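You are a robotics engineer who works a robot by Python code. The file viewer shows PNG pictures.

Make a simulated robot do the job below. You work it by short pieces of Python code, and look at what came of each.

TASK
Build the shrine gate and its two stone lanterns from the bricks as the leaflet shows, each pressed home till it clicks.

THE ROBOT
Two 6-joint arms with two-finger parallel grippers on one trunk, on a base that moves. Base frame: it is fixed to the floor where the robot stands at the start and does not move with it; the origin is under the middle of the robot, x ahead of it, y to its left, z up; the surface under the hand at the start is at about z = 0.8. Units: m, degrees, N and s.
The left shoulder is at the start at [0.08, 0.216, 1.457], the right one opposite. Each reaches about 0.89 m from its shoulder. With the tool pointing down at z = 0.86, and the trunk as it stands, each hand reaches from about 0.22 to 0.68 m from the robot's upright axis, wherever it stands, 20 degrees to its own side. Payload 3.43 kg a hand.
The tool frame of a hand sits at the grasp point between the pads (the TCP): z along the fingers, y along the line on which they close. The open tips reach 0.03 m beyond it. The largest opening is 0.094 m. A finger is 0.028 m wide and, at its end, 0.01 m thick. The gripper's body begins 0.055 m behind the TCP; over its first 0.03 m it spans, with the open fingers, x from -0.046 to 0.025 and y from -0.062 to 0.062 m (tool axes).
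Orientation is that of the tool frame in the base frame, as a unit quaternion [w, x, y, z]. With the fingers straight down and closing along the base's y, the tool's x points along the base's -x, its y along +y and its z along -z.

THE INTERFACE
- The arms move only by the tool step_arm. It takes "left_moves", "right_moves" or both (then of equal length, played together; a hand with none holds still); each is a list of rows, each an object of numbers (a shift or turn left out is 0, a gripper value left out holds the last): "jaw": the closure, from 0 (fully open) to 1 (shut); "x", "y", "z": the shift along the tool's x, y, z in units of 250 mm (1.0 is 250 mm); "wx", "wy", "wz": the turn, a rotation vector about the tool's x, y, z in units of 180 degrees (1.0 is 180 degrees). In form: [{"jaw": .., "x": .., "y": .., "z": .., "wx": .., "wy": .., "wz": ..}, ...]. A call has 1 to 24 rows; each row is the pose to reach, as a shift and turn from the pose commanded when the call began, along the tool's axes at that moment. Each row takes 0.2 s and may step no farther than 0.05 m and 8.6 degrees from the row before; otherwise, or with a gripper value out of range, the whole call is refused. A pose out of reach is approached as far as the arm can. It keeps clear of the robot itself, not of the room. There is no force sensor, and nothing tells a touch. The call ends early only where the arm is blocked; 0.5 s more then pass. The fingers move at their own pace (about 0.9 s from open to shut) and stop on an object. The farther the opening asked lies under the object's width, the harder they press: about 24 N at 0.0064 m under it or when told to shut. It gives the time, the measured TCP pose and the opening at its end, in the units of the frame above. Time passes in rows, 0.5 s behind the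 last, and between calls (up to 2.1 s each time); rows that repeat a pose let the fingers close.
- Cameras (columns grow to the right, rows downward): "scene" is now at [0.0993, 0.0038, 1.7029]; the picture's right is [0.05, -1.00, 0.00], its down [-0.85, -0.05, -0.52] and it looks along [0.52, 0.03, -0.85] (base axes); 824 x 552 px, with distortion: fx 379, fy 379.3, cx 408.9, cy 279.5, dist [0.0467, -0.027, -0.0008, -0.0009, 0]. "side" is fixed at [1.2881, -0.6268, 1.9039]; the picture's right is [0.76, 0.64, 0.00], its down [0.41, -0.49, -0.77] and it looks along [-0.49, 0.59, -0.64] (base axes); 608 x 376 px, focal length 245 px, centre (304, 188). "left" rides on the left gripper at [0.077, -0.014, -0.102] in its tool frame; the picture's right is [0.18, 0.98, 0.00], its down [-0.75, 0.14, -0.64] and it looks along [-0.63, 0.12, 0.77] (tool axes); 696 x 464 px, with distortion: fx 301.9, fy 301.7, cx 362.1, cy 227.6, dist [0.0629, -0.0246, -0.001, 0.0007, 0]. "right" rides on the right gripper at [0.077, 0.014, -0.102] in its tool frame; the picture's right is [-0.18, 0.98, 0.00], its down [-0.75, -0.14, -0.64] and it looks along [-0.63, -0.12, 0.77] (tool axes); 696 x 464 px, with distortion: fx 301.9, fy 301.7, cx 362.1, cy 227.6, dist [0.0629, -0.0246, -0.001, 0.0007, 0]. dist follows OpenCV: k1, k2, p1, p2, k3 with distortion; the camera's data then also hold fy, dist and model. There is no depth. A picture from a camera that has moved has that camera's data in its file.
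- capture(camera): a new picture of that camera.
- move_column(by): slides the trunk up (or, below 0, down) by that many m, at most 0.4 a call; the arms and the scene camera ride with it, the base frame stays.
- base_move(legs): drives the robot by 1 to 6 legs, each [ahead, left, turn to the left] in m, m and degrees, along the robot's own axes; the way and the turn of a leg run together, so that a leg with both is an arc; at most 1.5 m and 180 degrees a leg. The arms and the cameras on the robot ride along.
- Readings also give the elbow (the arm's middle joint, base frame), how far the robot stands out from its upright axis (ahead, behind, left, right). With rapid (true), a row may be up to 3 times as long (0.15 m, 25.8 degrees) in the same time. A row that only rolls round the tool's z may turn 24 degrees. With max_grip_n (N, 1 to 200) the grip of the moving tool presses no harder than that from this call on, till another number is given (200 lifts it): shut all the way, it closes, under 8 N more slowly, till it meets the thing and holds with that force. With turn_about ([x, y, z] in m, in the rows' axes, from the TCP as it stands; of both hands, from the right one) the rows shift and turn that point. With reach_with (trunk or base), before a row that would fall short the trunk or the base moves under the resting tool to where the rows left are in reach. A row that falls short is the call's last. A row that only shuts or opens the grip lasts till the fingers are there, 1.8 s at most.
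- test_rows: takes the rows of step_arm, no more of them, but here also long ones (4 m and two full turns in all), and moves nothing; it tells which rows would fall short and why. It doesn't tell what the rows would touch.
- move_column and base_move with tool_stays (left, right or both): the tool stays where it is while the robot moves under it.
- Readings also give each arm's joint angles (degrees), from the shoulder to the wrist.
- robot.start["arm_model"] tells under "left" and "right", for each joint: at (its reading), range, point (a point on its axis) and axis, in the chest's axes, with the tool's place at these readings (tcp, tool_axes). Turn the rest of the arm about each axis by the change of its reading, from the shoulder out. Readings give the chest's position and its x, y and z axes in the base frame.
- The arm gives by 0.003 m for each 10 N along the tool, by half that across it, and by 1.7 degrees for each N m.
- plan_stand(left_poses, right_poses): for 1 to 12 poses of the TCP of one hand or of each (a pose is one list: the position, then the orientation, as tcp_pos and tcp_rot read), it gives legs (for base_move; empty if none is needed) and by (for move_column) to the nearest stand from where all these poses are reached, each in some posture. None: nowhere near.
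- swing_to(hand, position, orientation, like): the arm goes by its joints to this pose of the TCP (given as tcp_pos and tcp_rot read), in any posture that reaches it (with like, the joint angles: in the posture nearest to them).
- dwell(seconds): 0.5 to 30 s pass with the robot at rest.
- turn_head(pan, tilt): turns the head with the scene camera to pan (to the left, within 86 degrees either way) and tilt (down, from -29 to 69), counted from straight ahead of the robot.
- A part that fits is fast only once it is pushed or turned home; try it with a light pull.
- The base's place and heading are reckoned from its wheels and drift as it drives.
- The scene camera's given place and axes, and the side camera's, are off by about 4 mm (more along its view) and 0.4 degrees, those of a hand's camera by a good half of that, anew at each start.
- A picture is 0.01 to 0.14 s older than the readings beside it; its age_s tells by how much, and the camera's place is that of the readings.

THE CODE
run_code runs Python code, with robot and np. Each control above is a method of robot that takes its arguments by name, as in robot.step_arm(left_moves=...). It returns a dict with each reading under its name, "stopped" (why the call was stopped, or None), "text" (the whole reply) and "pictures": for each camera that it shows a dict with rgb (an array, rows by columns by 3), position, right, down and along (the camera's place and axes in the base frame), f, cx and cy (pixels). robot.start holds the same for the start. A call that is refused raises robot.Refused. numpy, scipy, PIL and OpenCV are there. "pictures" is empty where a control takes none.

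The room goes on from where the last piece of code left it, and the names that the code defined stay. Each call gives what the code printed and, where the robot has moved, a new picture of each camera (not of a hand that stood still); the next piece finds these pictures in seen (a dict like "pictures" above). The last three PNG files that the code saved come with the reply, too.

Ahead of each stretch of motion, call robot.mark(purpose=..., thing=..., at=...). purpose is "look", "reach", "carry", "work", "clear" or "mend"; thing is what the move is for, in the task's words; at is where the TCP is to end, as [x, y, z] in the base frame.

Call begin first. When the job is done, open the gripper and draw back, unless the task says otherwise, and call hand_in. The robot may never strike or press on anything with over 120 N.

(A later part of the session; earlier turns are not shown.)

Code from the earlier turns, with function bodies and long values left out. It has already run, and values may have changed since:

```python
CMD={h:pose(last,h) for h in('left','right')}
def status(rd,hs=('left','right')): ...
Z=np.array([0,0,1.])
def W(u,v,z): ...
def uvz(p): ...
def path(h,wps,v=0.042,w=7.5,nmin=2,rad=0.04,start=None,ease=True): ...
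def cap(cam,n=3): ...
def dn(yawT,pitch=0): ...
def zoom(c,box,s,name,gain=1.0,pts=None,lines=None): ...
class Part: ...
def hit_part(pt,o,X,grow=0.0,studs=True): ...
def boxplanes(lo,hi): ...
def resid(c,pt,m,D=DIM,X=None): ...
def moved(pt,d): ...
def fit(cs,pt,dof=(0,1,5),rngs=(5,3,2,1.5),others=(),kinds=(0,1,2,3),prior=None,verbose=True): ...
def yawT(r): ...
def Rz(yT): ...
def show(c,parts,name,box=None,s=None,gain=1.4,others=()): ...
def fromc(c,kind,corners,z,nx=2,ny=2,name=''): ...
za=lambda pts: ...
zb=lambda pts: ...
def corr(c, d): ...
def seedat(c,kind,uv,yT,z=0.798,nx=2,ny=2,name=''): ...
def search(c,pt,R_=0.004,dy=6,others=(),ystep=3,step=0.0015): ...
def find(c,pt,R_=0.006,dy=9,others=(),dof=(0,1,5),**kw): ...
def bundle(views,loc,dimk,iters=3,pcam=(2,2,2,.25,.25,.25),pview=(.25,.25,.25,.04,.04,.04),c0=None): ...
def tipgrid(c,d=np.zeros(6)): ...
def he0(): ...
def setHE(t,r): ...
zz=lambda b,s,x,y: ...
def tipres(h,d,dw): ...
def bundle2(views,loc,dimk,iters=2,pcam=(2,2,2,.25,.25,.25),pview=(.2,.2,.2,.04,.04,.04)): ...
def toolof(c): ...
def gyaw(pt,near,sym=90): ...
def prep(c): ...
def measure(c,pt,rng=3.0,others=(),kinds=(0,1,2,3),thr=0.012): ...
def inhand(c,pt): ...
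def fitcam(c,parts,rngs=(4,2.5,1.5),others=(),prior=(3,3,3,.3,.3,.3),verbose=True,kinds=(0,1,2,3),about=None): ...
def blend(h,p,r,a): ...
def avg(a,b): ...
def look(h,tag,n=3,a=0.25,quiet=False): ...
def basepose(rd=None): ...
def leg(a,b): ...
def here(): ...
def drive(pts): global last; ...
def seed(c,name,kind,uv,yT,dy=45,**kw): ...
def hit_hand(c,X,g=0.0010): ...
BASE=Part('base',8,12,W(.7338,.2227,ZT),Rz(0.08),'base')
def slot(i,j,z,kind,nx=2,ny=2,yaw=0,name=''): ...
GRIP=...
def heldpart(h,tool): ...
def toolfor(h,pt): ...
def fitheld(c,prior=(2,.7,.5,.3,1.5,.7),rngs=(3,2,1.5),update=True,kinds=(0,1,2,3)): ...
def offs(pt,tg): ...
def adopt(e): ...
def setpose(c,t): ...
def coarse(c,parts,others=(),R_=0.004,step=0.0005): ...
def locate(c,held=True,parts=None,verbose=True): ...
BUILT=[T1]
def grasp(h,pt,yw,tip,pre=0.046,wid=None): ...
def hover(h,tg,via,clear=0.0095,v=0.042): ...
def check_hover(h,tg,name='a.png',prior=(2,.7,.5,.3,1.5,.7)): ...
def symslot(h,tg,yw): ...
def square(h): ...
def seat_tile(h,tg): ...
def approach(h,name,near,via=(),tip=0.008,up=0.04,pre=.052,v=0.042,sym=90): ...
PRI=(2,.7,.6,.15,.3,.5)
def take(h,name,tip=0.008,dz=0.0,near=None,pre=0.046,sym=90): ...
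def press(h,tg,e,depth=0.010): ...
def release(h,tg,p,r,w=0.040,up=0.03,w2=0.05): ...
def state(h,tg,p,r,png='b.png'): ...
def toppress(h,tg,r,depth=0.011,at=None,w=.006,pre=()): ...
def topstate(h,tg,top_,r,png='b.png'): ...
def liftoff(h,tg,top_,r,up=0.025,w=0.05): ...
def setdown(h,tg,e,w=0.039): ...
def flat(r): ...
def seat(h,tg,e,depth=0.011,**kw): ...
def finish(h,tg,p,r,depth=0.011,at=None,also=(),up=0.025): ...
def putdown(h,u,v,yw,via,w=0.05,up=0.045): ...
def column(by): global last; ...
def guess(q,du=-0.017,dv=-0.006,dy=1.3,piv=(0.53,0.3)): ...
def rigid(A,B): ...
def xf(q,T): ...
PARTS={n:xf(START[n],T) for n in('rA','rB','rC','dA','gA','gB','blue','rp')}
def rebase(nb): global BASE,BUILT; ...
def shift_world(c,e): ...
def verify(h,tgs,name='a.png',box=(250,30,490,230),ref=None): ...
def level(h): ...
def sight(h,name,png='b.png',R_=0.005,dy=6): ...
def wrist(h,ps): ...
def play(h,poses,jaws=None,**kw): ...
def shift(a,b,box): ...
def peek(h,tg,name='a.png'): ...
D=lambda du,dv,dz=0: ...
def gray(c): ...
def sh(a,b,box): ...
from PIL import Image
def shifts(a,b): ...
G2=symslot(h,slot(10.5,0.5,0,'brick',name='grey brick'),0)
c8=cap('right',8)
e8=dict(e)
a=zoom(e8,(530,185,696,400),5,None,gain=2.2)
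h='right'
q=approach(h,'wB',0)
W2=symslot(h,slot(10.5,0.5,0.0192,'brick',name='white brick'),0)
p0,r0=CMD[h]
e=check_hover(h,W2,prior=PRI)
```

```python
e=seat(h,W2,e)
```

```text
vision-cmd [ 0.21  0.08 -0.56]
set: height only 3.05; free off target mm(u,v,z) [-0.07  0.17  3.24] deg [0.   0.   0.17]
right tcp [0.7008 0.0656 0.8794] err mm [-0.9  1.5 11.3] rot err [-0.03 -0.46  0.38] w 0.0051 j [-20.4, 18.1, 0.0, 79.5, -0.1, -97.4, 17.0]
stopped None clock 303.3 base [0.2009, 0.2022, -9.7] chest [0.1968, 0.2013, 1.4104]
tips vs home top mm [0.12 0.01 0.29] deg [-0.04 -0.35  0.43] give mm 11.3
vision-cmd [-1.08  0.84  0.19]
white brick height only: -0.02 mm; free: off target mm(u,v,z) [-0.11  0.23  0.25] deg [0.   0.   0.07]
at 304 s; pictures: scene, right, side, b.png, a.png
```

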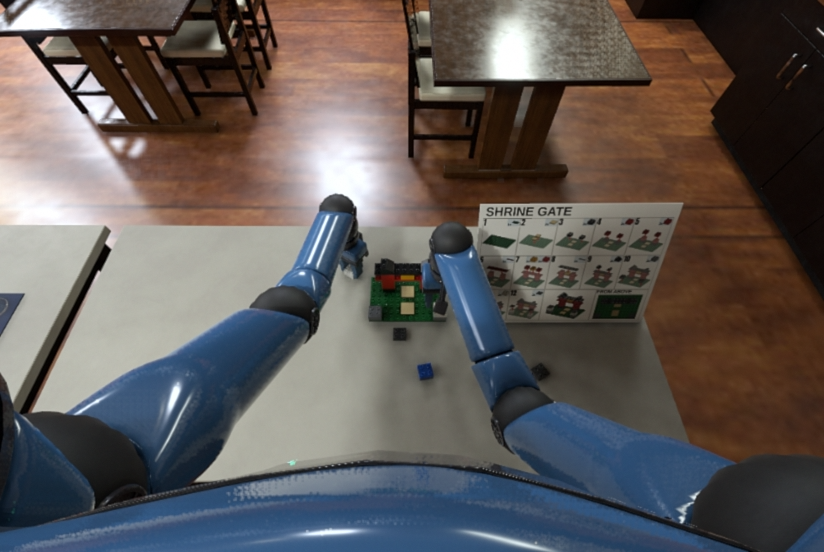

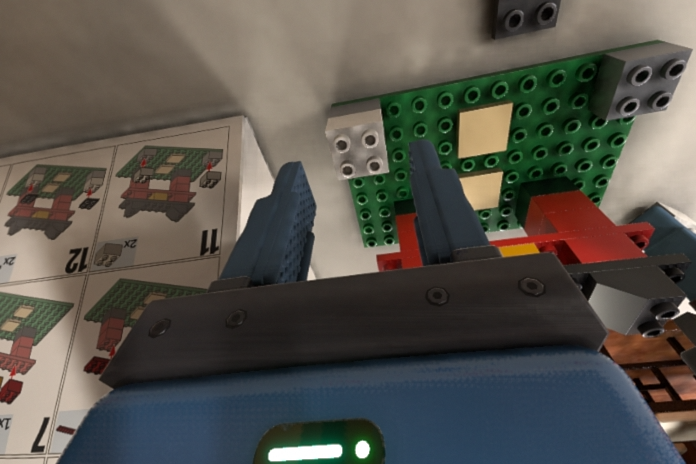

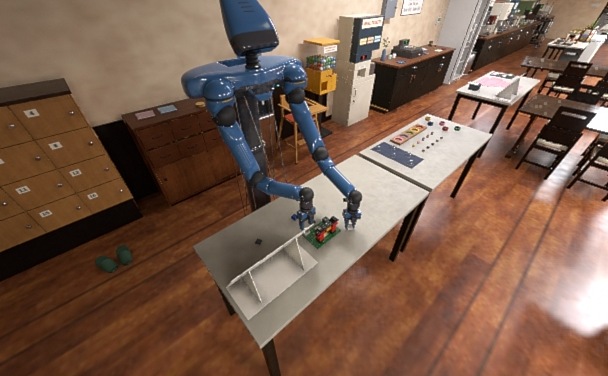

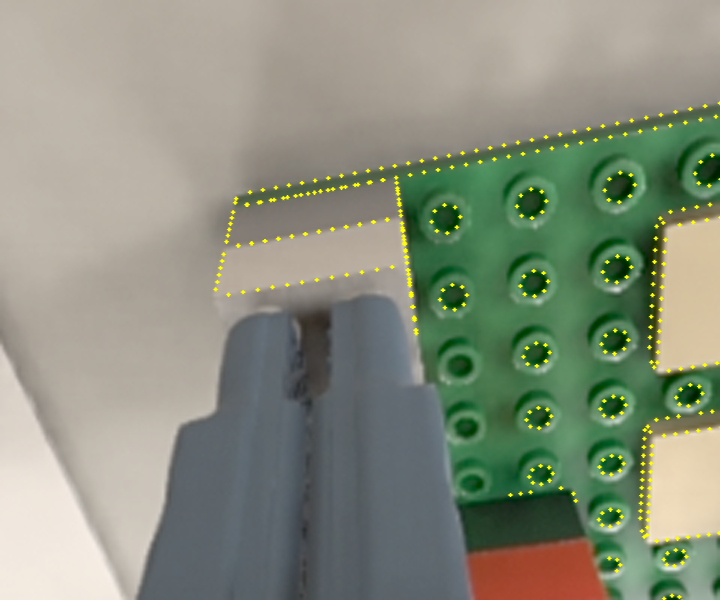

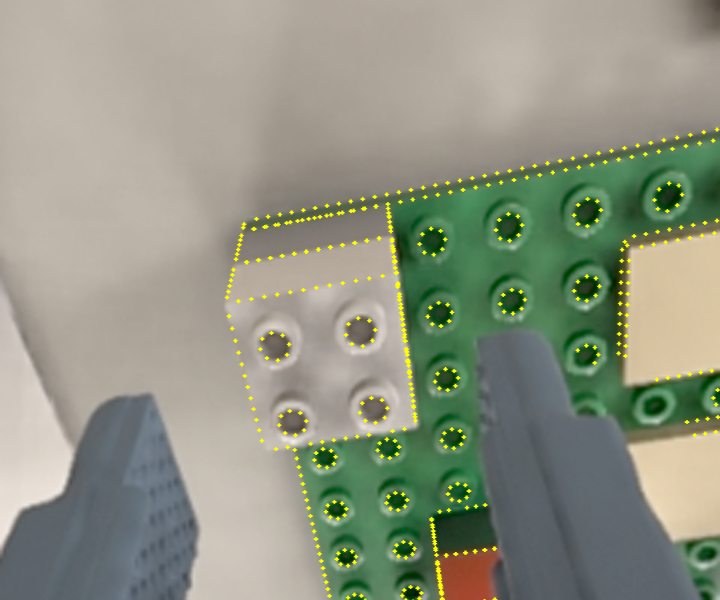

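```python
h='right'
q=approach(h,'dA',10,via=[(W(0.63,0.11,0.90),dn(8))],tip=0.0018);print(uvz(q.pos),yawT(q.rot))
assert np.linalg.norm(uvz(q.pos)[:2]-[0.5483,-0.074])<0.006
h='left'
W1=symslot(h,slot(0.5,0.5,0.0192,'brick',name='white brick'),0)
p0,r0=CMD[h]
rd=hover(h,W1,[(p0+Z*.05+W(0,0.003,0),r0),(W(0.715,0.378,0.898),dn(-10))])
e=check_hover(h,W1,prior=PRI)
```

```text
right tcp [ 0.5337 -0.145   0.8714] err mm [-0.3 -0.  -0.2] rot err [ 0.02 -0.11 -0.09] w 0.0521 j [13.2, -6.5, 0.0, 108.7, 0.0, -102.1, -45.6]
stopped None clock 306.3 base [0.201, 0.2023, -9.7] chest [0.1997, 0.2013, 1.4102]
right dA hover meas-cmd mm [-0.33 -0.18 -0.42] deg [ 0.01 -0.12 -0.13] | rd-cam [0.1 0.3 0.4] w 0.0521
fit dA uvz [ 0.5486 -0.0735  0.7998] yawT 30.84 d [-0.26 -0.06  0.18] n 169 mad 0.25
fit dA uvz [ 0.5488 -0.0734  0.7992] yawT 30.88 d [ 0.26  0.06 -0.6   0.04] n 169 mad 0.23
fit dA uvz [ 0.5487 -0.0734  0.7997] yawT 30.85 d [0.06 0.01 0.01] n 169 mad 0.24
[ 0.5487 -0.0734  0.7997] 30.850252702700857
left tcp [0.7192 0.2239 0.8735] err mm [-0.3  0.6  0.2] rot err [-0.34  0.07 -0.36] w 0.0306 j [-14.0, 13.9, 0.0, 84.9, 0.5, -99.0, 17.2]
stopped None clock 308.5 base [0.201, 0.2023, -9.7] chest [0.1997, 0.2015, 1.4102]
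left white brick hover meas-cmd mm [-0.17  0.56  0.58] deg [-0.36  0.01 -0.32] | rd-cam [-0.2  0.2 -0.8] w 0.0306
cam corr [ 0.14 -0.05 -0.31 -0.13 -0.11 -0.04] n 1663 mad 0.21
vision-cmd mm(u,v,z) [-0.35 -0.09  1.19] deg [-0.13 -0.11 -0.04]
held wA d [-0.02 -0.   -0.1   0.01 -0.05 -0.05] t mm [-0.1  -0.13 38.34] n 132 mad 0.21
off target mm(u,v,z) [-0.3  -0.09 10.93] deg [-0.23 -0.15 -0.06]
at 309 s; pictures: scene, right, left, side, b.png, a.png
```

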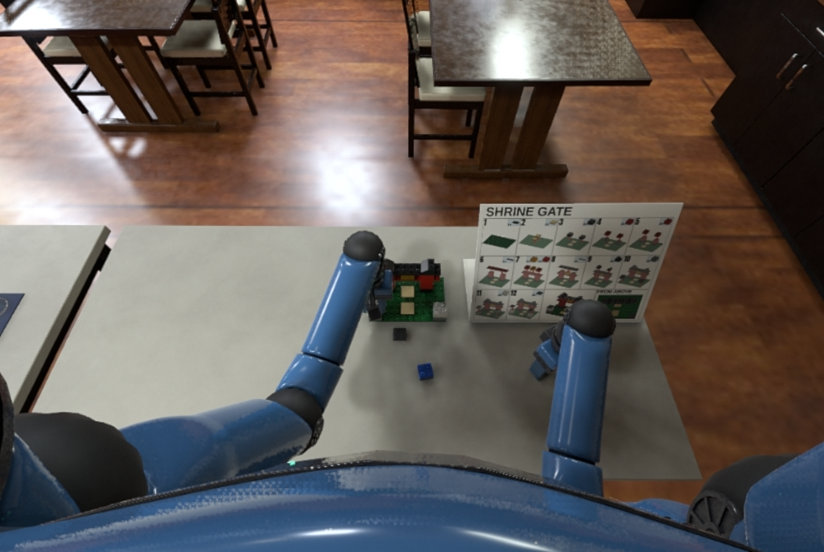

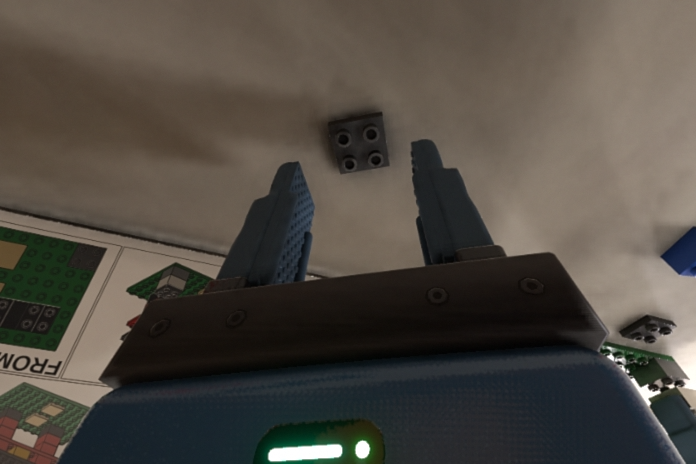

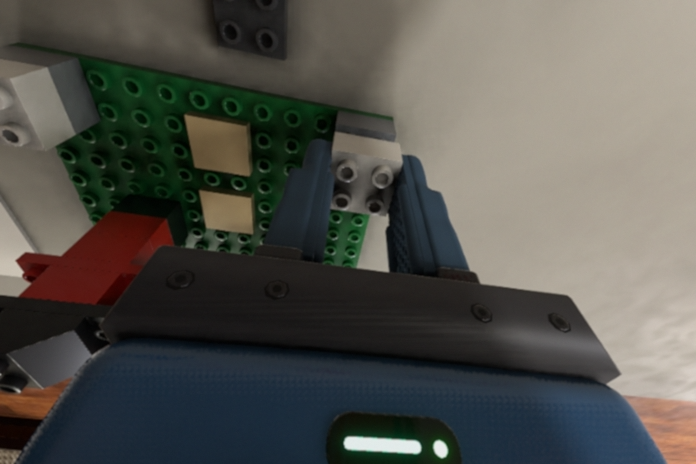

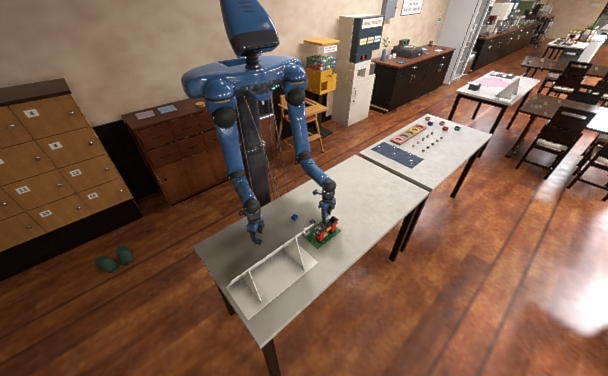

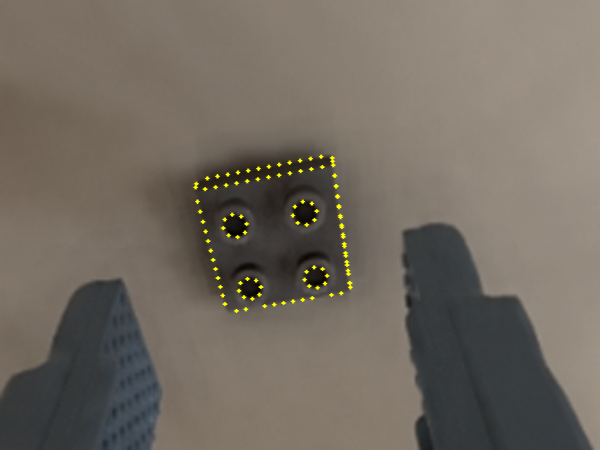

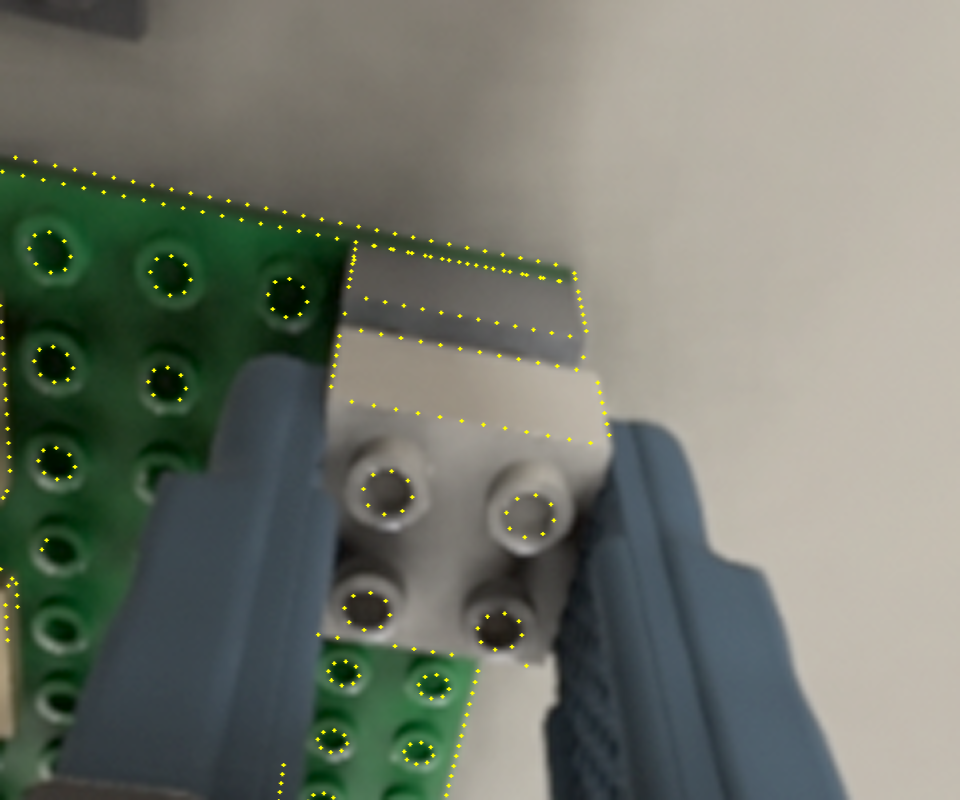

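```python
e=seat(h,W1,e)
```

```text
vision-cmd [ 0.22 -0.54 -0.95]
set: height only 3.27; free off target mm(u,v,z) [ 0.06 -0.38  3.18] deg [ 0.    0.   -0.06]
left tcp [0.7184 0.225  0.8786] err mm [-1.   1.9 10.5] rot err [ 0.11 -0.12  0.15] w 0.0056 j [-14.2, 14.3, 0.0, 84.9, -0.2, -99.3, 17.3]
stopped None clock 312.5 base [0.2009, 0.2024, -9.7] chest [0.1966, 0.2029, 1.4101]
tips vs home top mm [0.04 0.6  0.41] deg [ 0.26 -0.32  0.22] give mm 11.4
vision-cmd [-0.06  0.66 -1.05]
white brick height only: -0.24 mm; free: off target mm(u,v,z) [-0.51 -0.32  0.97] deg [0.   0.   0.11]
at 314 s; pictures: scene, left, side, b.png, a.png
```

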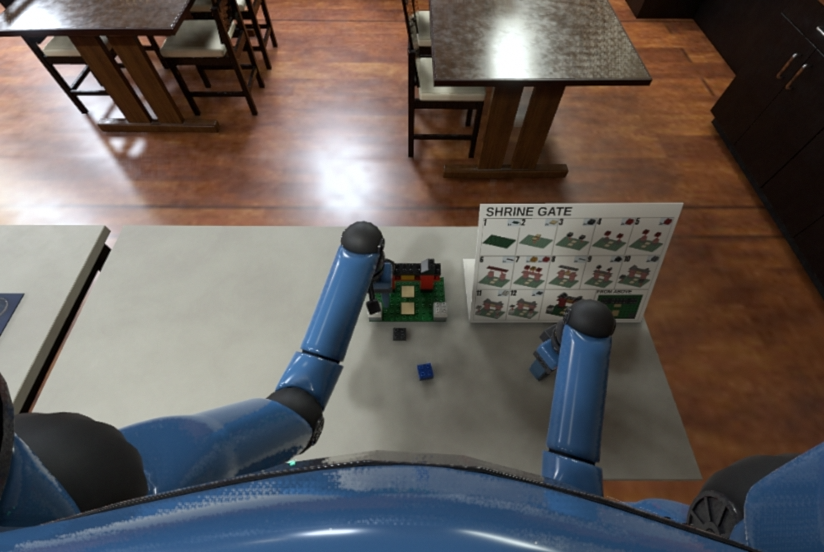

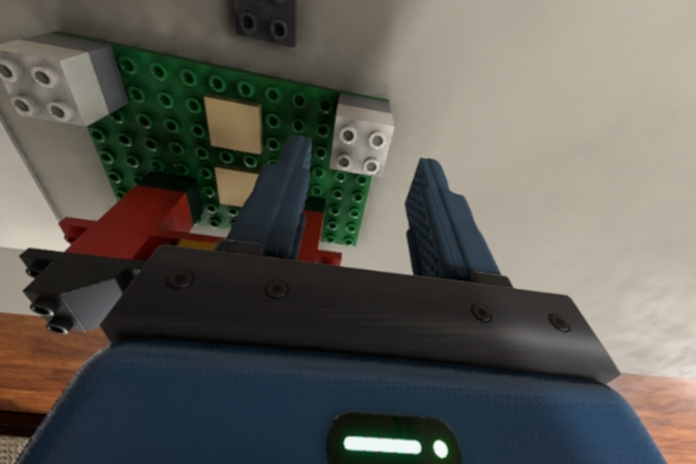

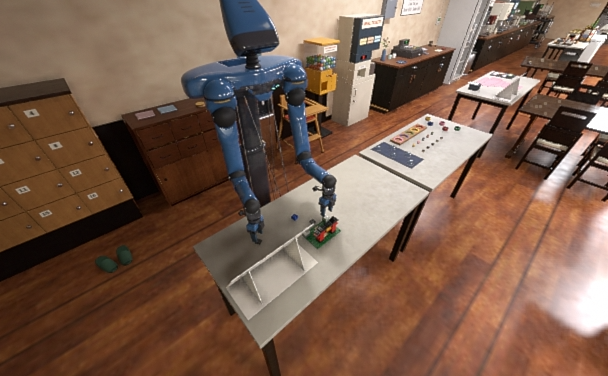

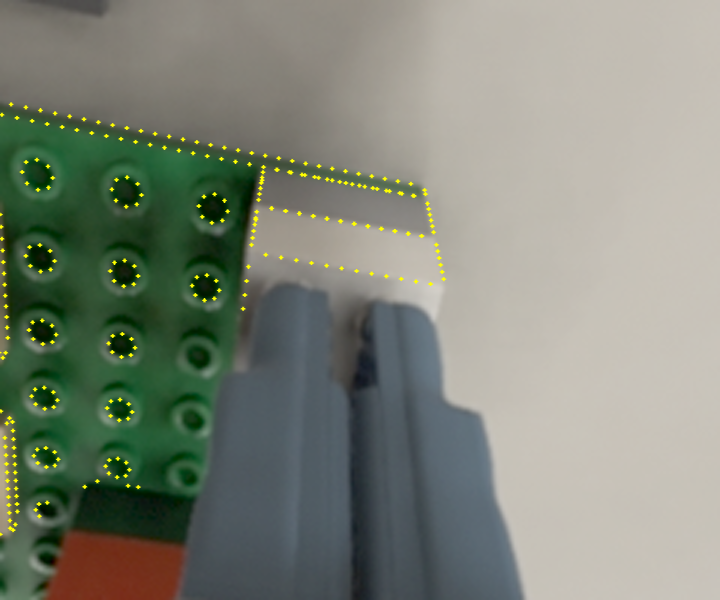

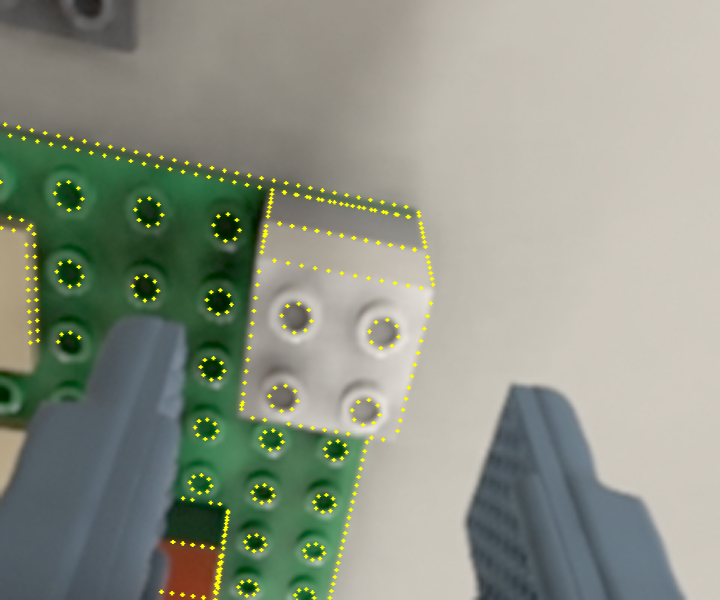

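```python
c8=cap('left',8);e8=dict(e);e8['rgb']=c8['rgb']
zoom(e8,(0,170,200,345),5,'c.png',gain=2.4)
h='left'
q=approach(h,'dB',0,via=[(W(0.65,0.273,0.898),dn(1))],tip=0.0018);print(uvz(q.pos),yawT(q.rot))
assert np.linalg.norm(uvz(q.pos)[:2]-[0.6348,0.2518])<0.006
c=take(h,'dB',tip=0.0018)
D1=symslot(h,slot(0.5,0.5,0.0384,'plate',name='dark grey plate'),0)
p0,r0=CMD[h]
rd=hover(h,D1,[(p0+Z*.075,r0)])
e=check_hover(h,D1,prior=PRI)
```

```text
left tcp [0.6616 0.167  0.8719] err mm [-0.6  0.2  0.3] rot err [ 0.36  0.32 -0.29] w 0.0519 j [-24.7, 10.3, 0.0, 89.4, -0.2, -100.1, 27.4]
stopped None clock 315.0 base [0.201, 0.2023, -9.7] chest [0.2009, 0.2013, 1.4108]
left dB hover meas-cmd mm [-0.83 -0.66  0.41] deg [ 0.37  0.28 -0.31] | rd-cam [ 0.5  1.7 -0.2] w 0.0519
fit dB uvz [0.6344 0.2535 0.7998] yawT 1.31 d [0.11 0.33 0.17] n 162 mad 0.21
fit dB uvz [0.6349 0.2536 0.7988] yawT 1.37 d [ 0.46  0.04 -1.04  0.06] n 163 mad 0.18
fit dB uvz [0.6347 0.2536 0.7991] yawT 1.34 d [0.3  0.02 0.03] n 163 mad 0.20
[0.6347 0.2536 0.7991] 1.3447124876151406
grip width 0.0313 stopped None
held dB d [-0.41 -0.04 -0.03 -0.   -0.19  0.38] t mm [-0.41 -0.14 31.77] n 133 mad 0.26
left tcp [0.7174 0.2226 0.886 ] err mm [-1.6 -0.7  0.1] rot err [ 0.    0.26 -0.12] w 0.0313 j [-14.2, 14.1, 0.0, 86.8, 0.2, -101.2, 17.5]
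stopped None clock 318.6 base [0.201, 0.2023, -9.7] chest [0.2008, 0.2016, 1.4095]
left dark grey plate hover meas-cmd mm [-0.53 -0.24  0.53] deg [-0.02  0.23 -0.13] | rd-cam [-2.2 -0.9 -0.8] w 0.0313
cam corr [-0.18  0.13  0.71  0.07  0.07 -0.04] n 1843 mad 0.21
vision-cmd mm(u,v,z) [-0.2   0.11  0.71] deg [ 0.07  0.07 -0.04]
held dB d [-0.09  0.01  0.06 -0.   -0.05  0.12] t mm [-0.51 -0.13 31.84] n 133 mad 0.23
off target mm(u,v,z) [-0.3   0.07 10.28] deg [ 0.06  0.08 -0.19]
at 319 s; pictures: scene, left, side, c.png, b.png, a.png
```

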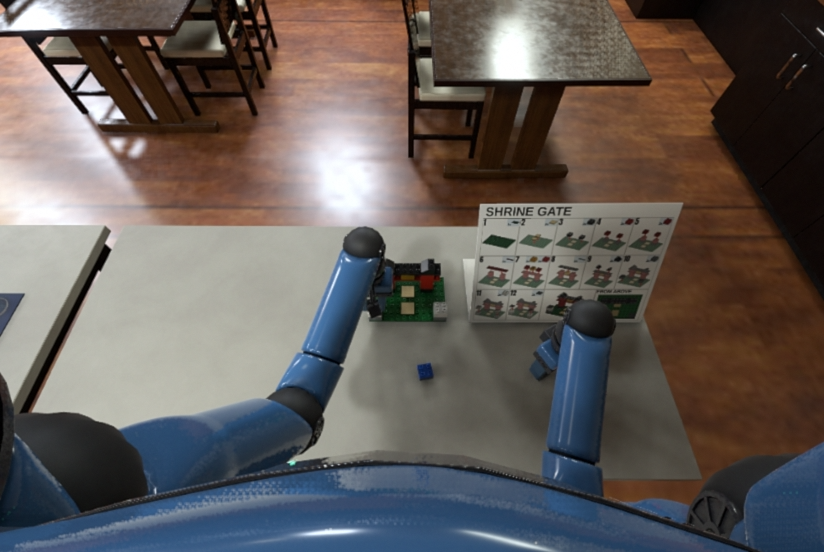

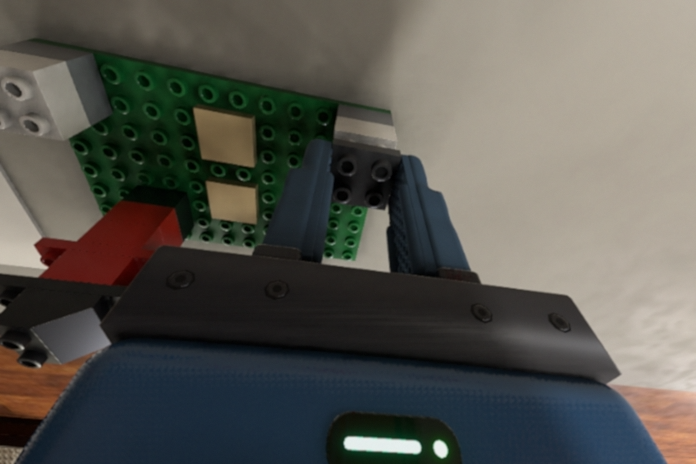

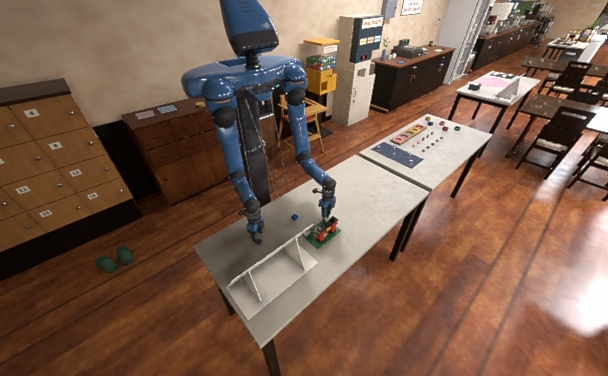

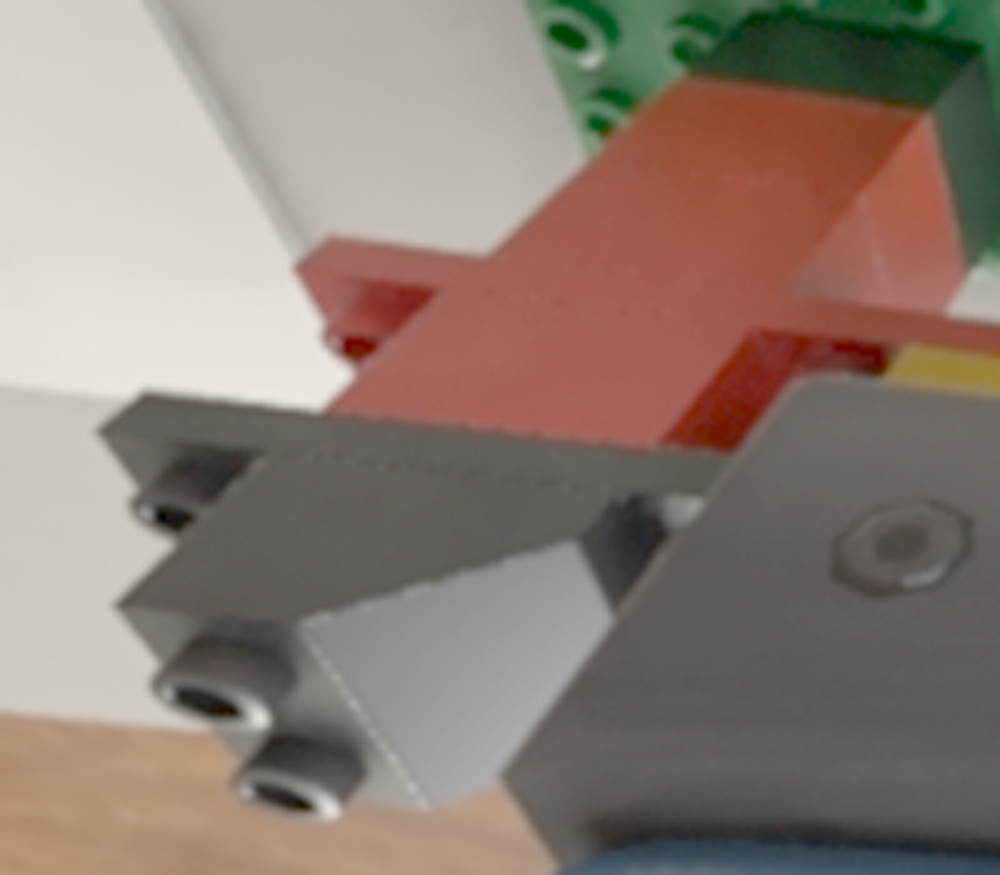

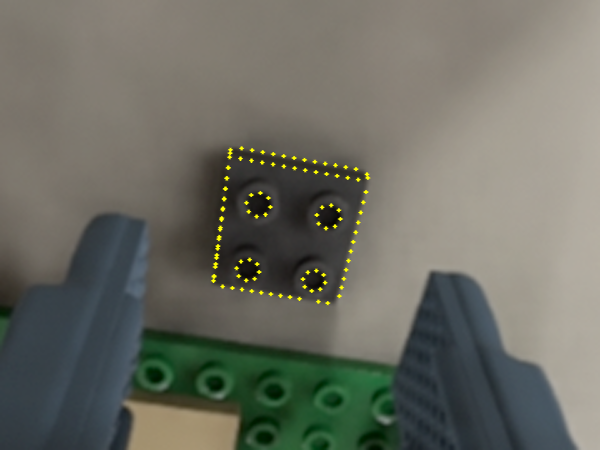

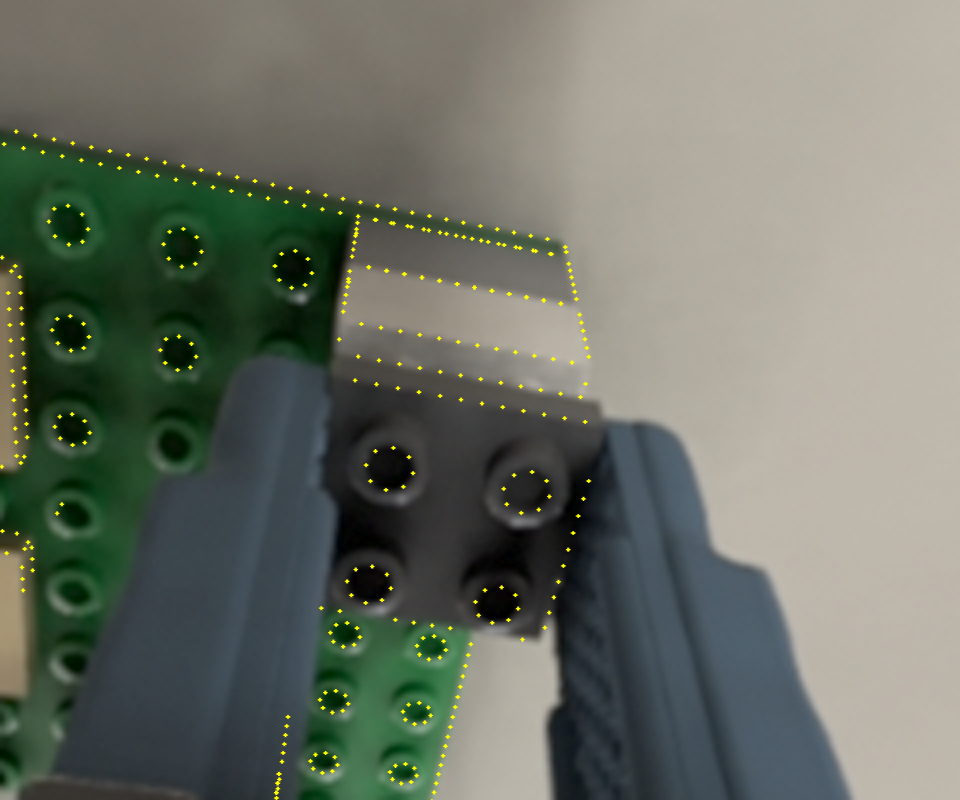

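```python
e=seat(h,D1,e)
```

```text
vision-cmd [ 0.26 -0.26 -0.94]
set: height only 2.93; free off target mm(u,v,z) [-0.13 -0.31  3.25] deg [ 0.    0.   -0.18]
left tcp [0.7193 0.2247 0.8847] err mm [-0.1  1.6 10.2] rot err [-0.14 -0.45  0.15] w 0.0064 j [-14.2, 14.3, 0.0, 86.0, 0.0, -100.1, 17.5]
stopped None clock 322.1 base [0.2009, 0.2024, -9.7] chest [0.1964, 0.2027, 1.4109]
tips vs home top mm [ 0.24 -0.4   0.39] deg [ 0.03 -0.59  0.49] give mm 11.4
vision-cmd [-0.12 -0.39 -0.8 ]
dark grey plate height only: -0.09 mm; free: off target mm(u,v,z) [-0.19 -0.32  0.43] deg [0.   0.   0.17]
at 323 s; pictures: scene, left, side, b.png, a.png
```

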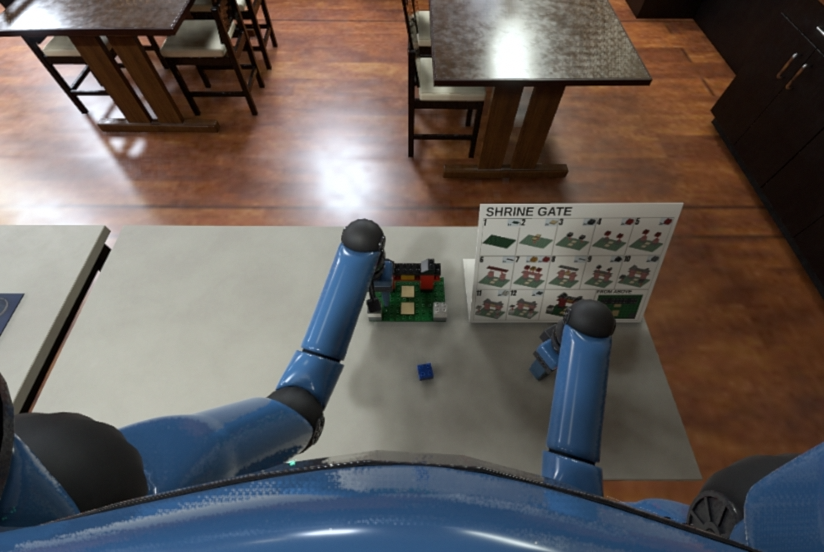

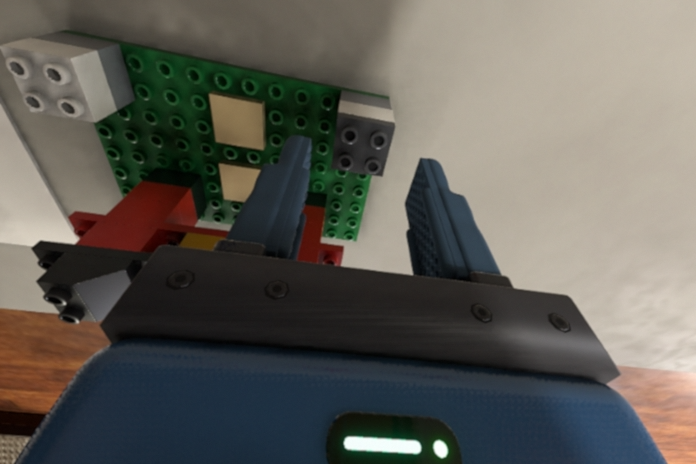

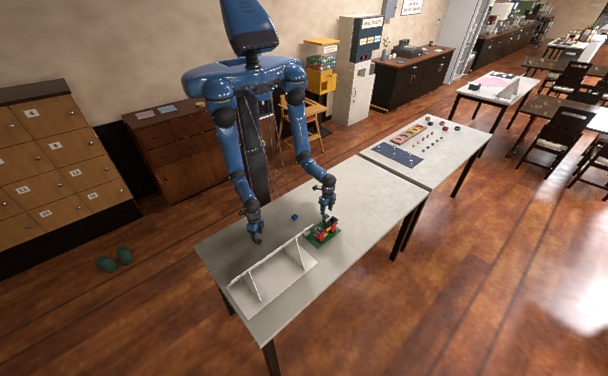

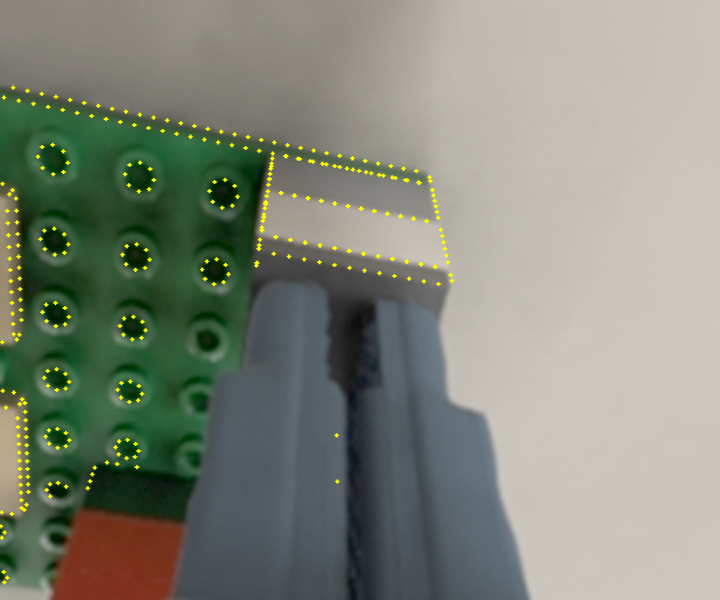

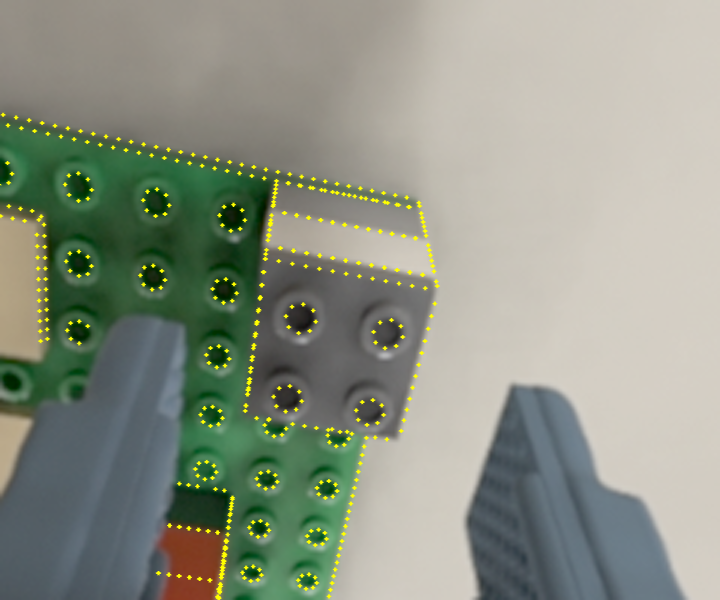

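```python
h='left'
pf=W(0.56,0.46,0.925);ps=path(h,[(pf,dn(0))]);print(wrist(h,ps))
assert wrist(h,ps)>-114
robot.mark(purpose='clear',thing='dark grey plate',at=pf.tolist())
rd=play(h,ps,[0]*len(ps));status(rd,[h])
h='right'
robot.mark(purpose='reach',thing='dark grey plate',at=(PARTS['dA'].pos+Z*.0318).tolist())
c=take(h,'dA',tip=0.0018)
D2=symslot(h,slot(10.5,0.5,0.0384,'plate',name='dark grey plate'),0)
p0,r0=CMD[h]
rd=hover(h,D2,[(p0+Z*.05,r0),(W(0.63,0.10,0.908),dn(5))])
e=check_hover(h,D2,prior=PRI)
```

```text
-111.7
left tcp [0.6167 0.3832 0.9251] err mm [1.4 0.2 0.1] rot err [-0.34  0.14  0.16] w 0.0942 j [6.4, -6.7, 0.0, 118.5, 0.4, -112.0, -4.3]
stopped None clock 325.0 base [0.2009, 0.2023, -9.7] chest [0.2006, 0.201, 1.4105]
grip width 0.0315 stopped None
held dA d [-0.24  0.09 -0.43  0.   -0.04  0.09] t mm [-0.24  0.19 31.37] n 127 mad 0.31
right tcp [0.7023 0.0638 0.8845] err mm [ 0.8 -0.1 -1. ] rot err [-0.22  0.2  -0.05] w 0.0315 j [-20.5, 18.4, 0.0, 80.4, -0.2, -99.1, 17.4]
stopped None clock 329.7 base [0.201, 0.2023, -9.7] chest [0.1998, 0.2021, 1.4098]
right dark grey plate hover meas-cmd mm [ 1.    0.7  -0.93] deg [-0.23  0.2  -0.08] | rd-cam [-0.3 -1.7 -0.1] w 0.0315
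cam corr [ 0.71  0.35 -0.24 -0.07  0.05  0.18] n 1921 mad 0.19
vision-cmd mm(u,v,z) [ 1.71  0.07 -0.24] deg [-0.07  0.05  0.18]
held dA d [-0.14 -0.06 -0.01  0.   -0.03  0.13] t mm [-0.38  0.13 31.35] n 134 mad 0.27
off target mm(u,v,z) [2.04 0.1  9.04] deg [-0.13  0.06  0.03]
at 330 s; pictures: scene, right, left, side, a.png
```

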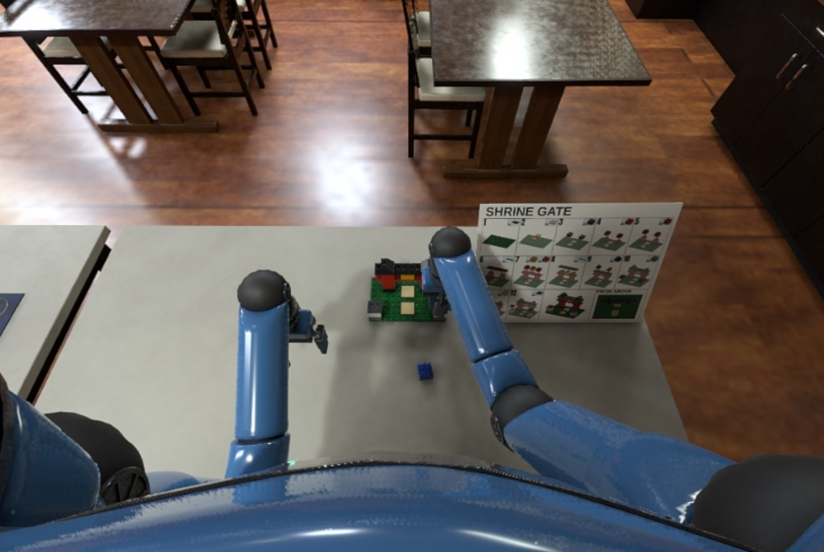

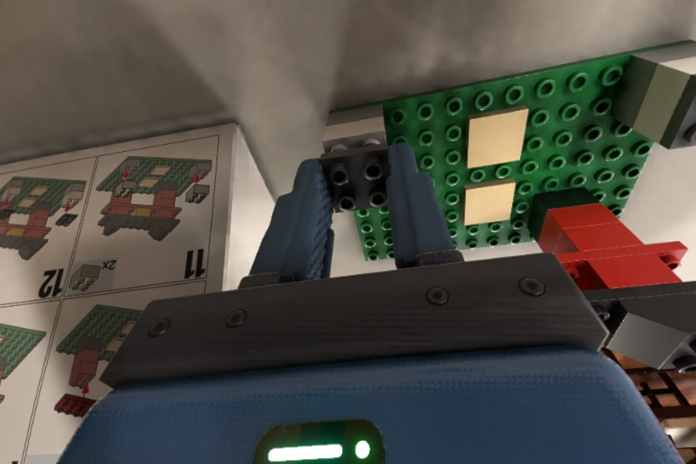

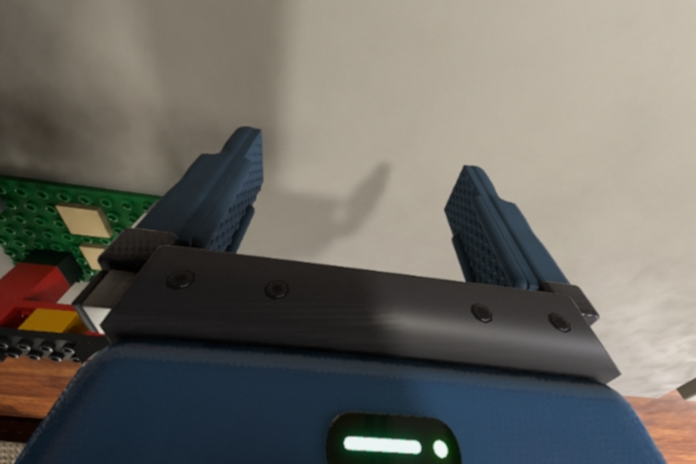

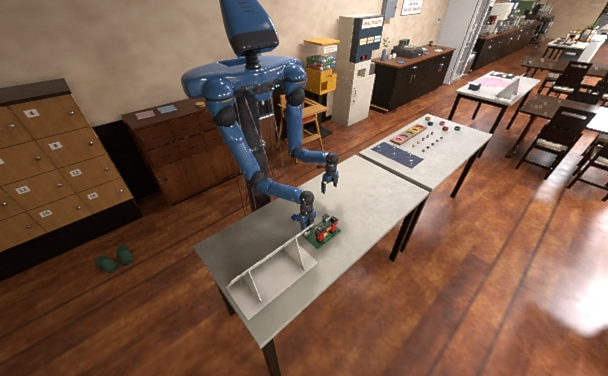

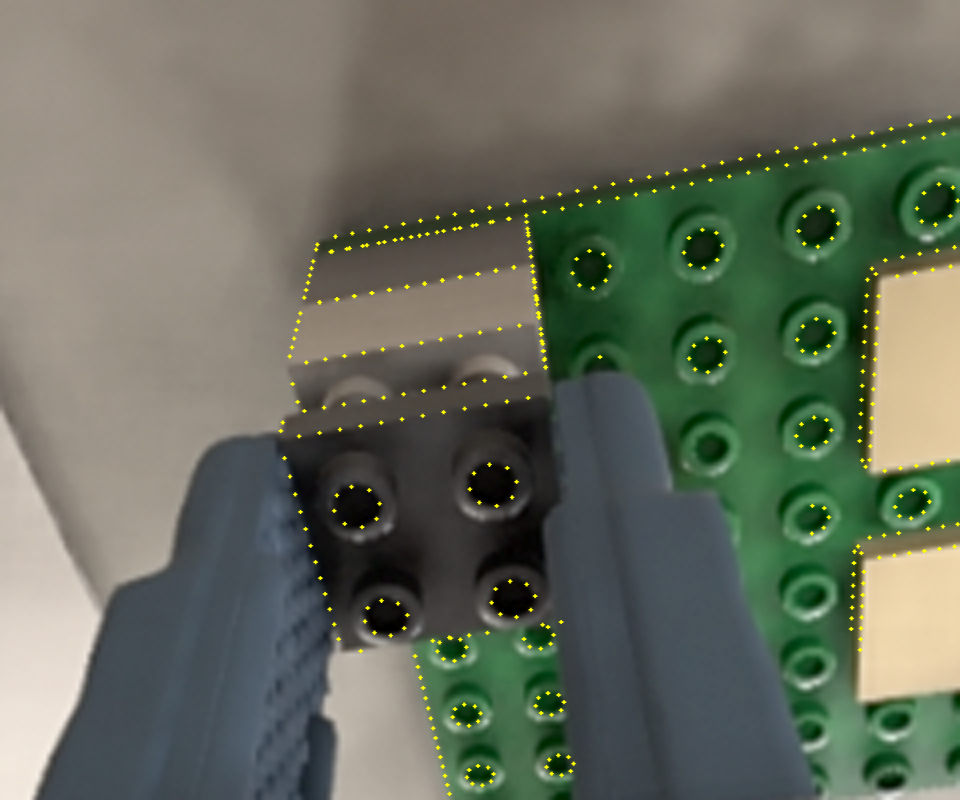

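```python
e=seat(h,D2,e)
```

```text
vision-cmd [-0.92 -0.11 -0.11]
set: height only 2.99; free off target mm(u,v,z) [ 0.13 -0.11  2.73] deg [ 0.    0.   -0.13]
right tcp [0.6997 0.0648 0.8848] err mm [-2.   0.7 10.3] rot err [-0.01 -0.11  0.03] w 0.0067 j [-20.4, 18.0, 0.0, 80.7, 0.0, -98.7, 17.3]
stopped None clock 332.8 base [0.2008, 0.2022, -9.7] chest [0.1968, 0.2027, 1.4105]
tips vs home top mm [-0.91 -0.   -0.03] deg [ 0.05 -0.32  0.3 ] give mm 11.0
vision-cmd [-0.7   0.23  0.5 ]
dark grey plate height only: -0.27 mm; free: off target mm(u,v,z) [-0.57  0.37  1.1 ] deg [ 0.    0.   -0.05]
at 334 s; pictures: scene, right, side, b.png, a.png
```

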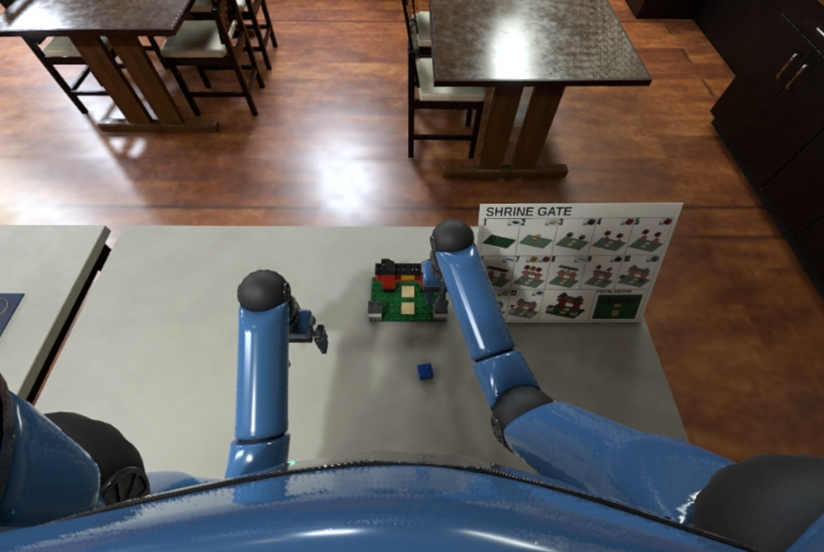

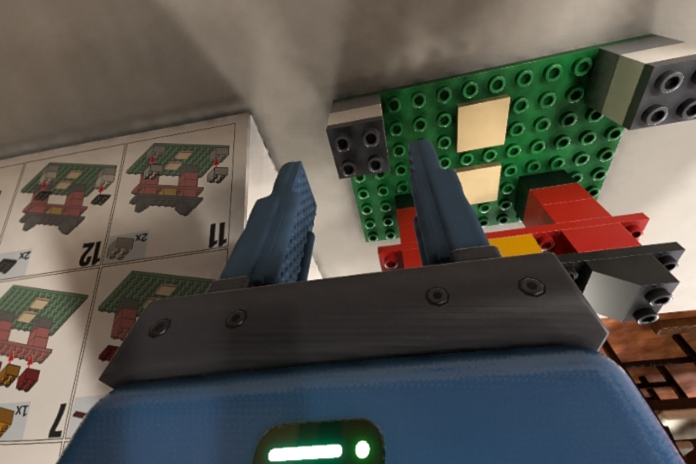

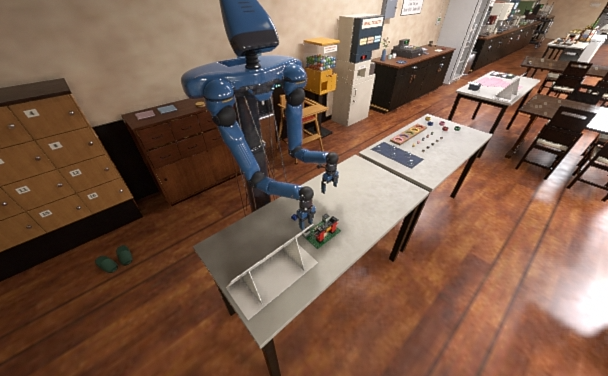

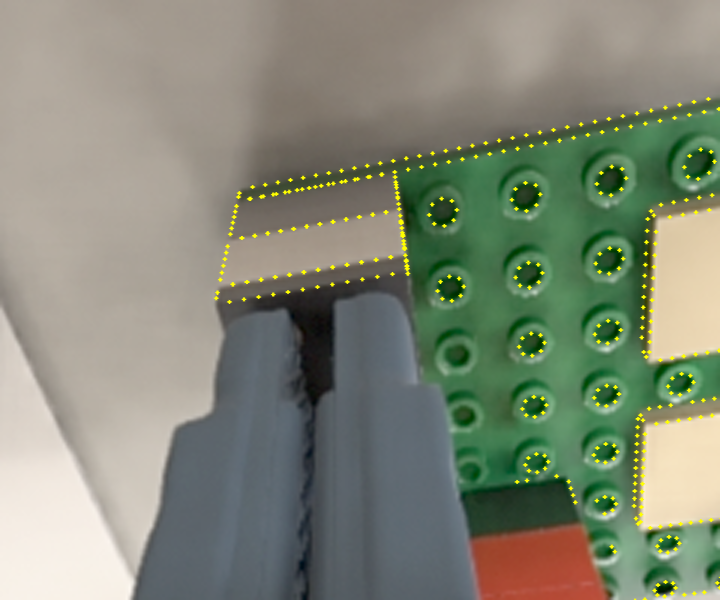

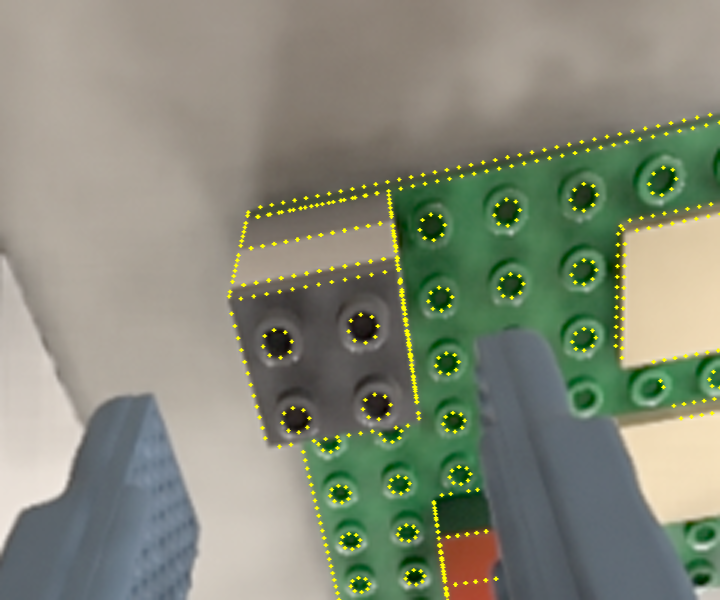

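```python
c8=cap('right',8);e8=dict(e);e8['rgb']=c8['rgb']
im=zoom(e8,(316,20,696,340),3,None,gain=1.8);Image.fromarray(im[::-1,::-1]).save('a.png')
h='right'
pf=W(0.55,0.06,0.922);ps=path(h,[(W(0.62,0.135,0.918),dn(0)),(pf,dn(0))]);print(wrist(h,ps))
assert wrist(h,ps)>-114
robot.mark(purpose='clear',thing='dark grey plate',at=pf.tolist())
rd=play(h,ps,[None,None]+[0]*(len(ps)-2));status(rd)
cs=cap('scene',8)
zoom(cs,(355,195,690,335),4,'b.png',gain=1.4)
```

```text
-111.2
left tcp [0.6164 0.3825 0.923 ] err mm [ 1.1 -0.5 -2. ] rot err [-0.21  0.36  0.05] w 0.0942 j [6.2, -6.7, 0.0, 118.5, 0.3, -112.0, -4.1]
right tcp [ 0.5507 -0.0122  0.921 ] err mm [-2.4  0.1 -1. ] rot err [0.24 0.21 0.16] w 0.0939 j [-11.6, -6.2, 0.0, 117.5, 0.1, -111.5, 9.7]
stopped None clock 336.1 base [0.201, 0.2023, -9.7] chest [0.1994, 0.2012, 1.41]
at 336 s; pictures: scene, right, side, a.png, b.png
```

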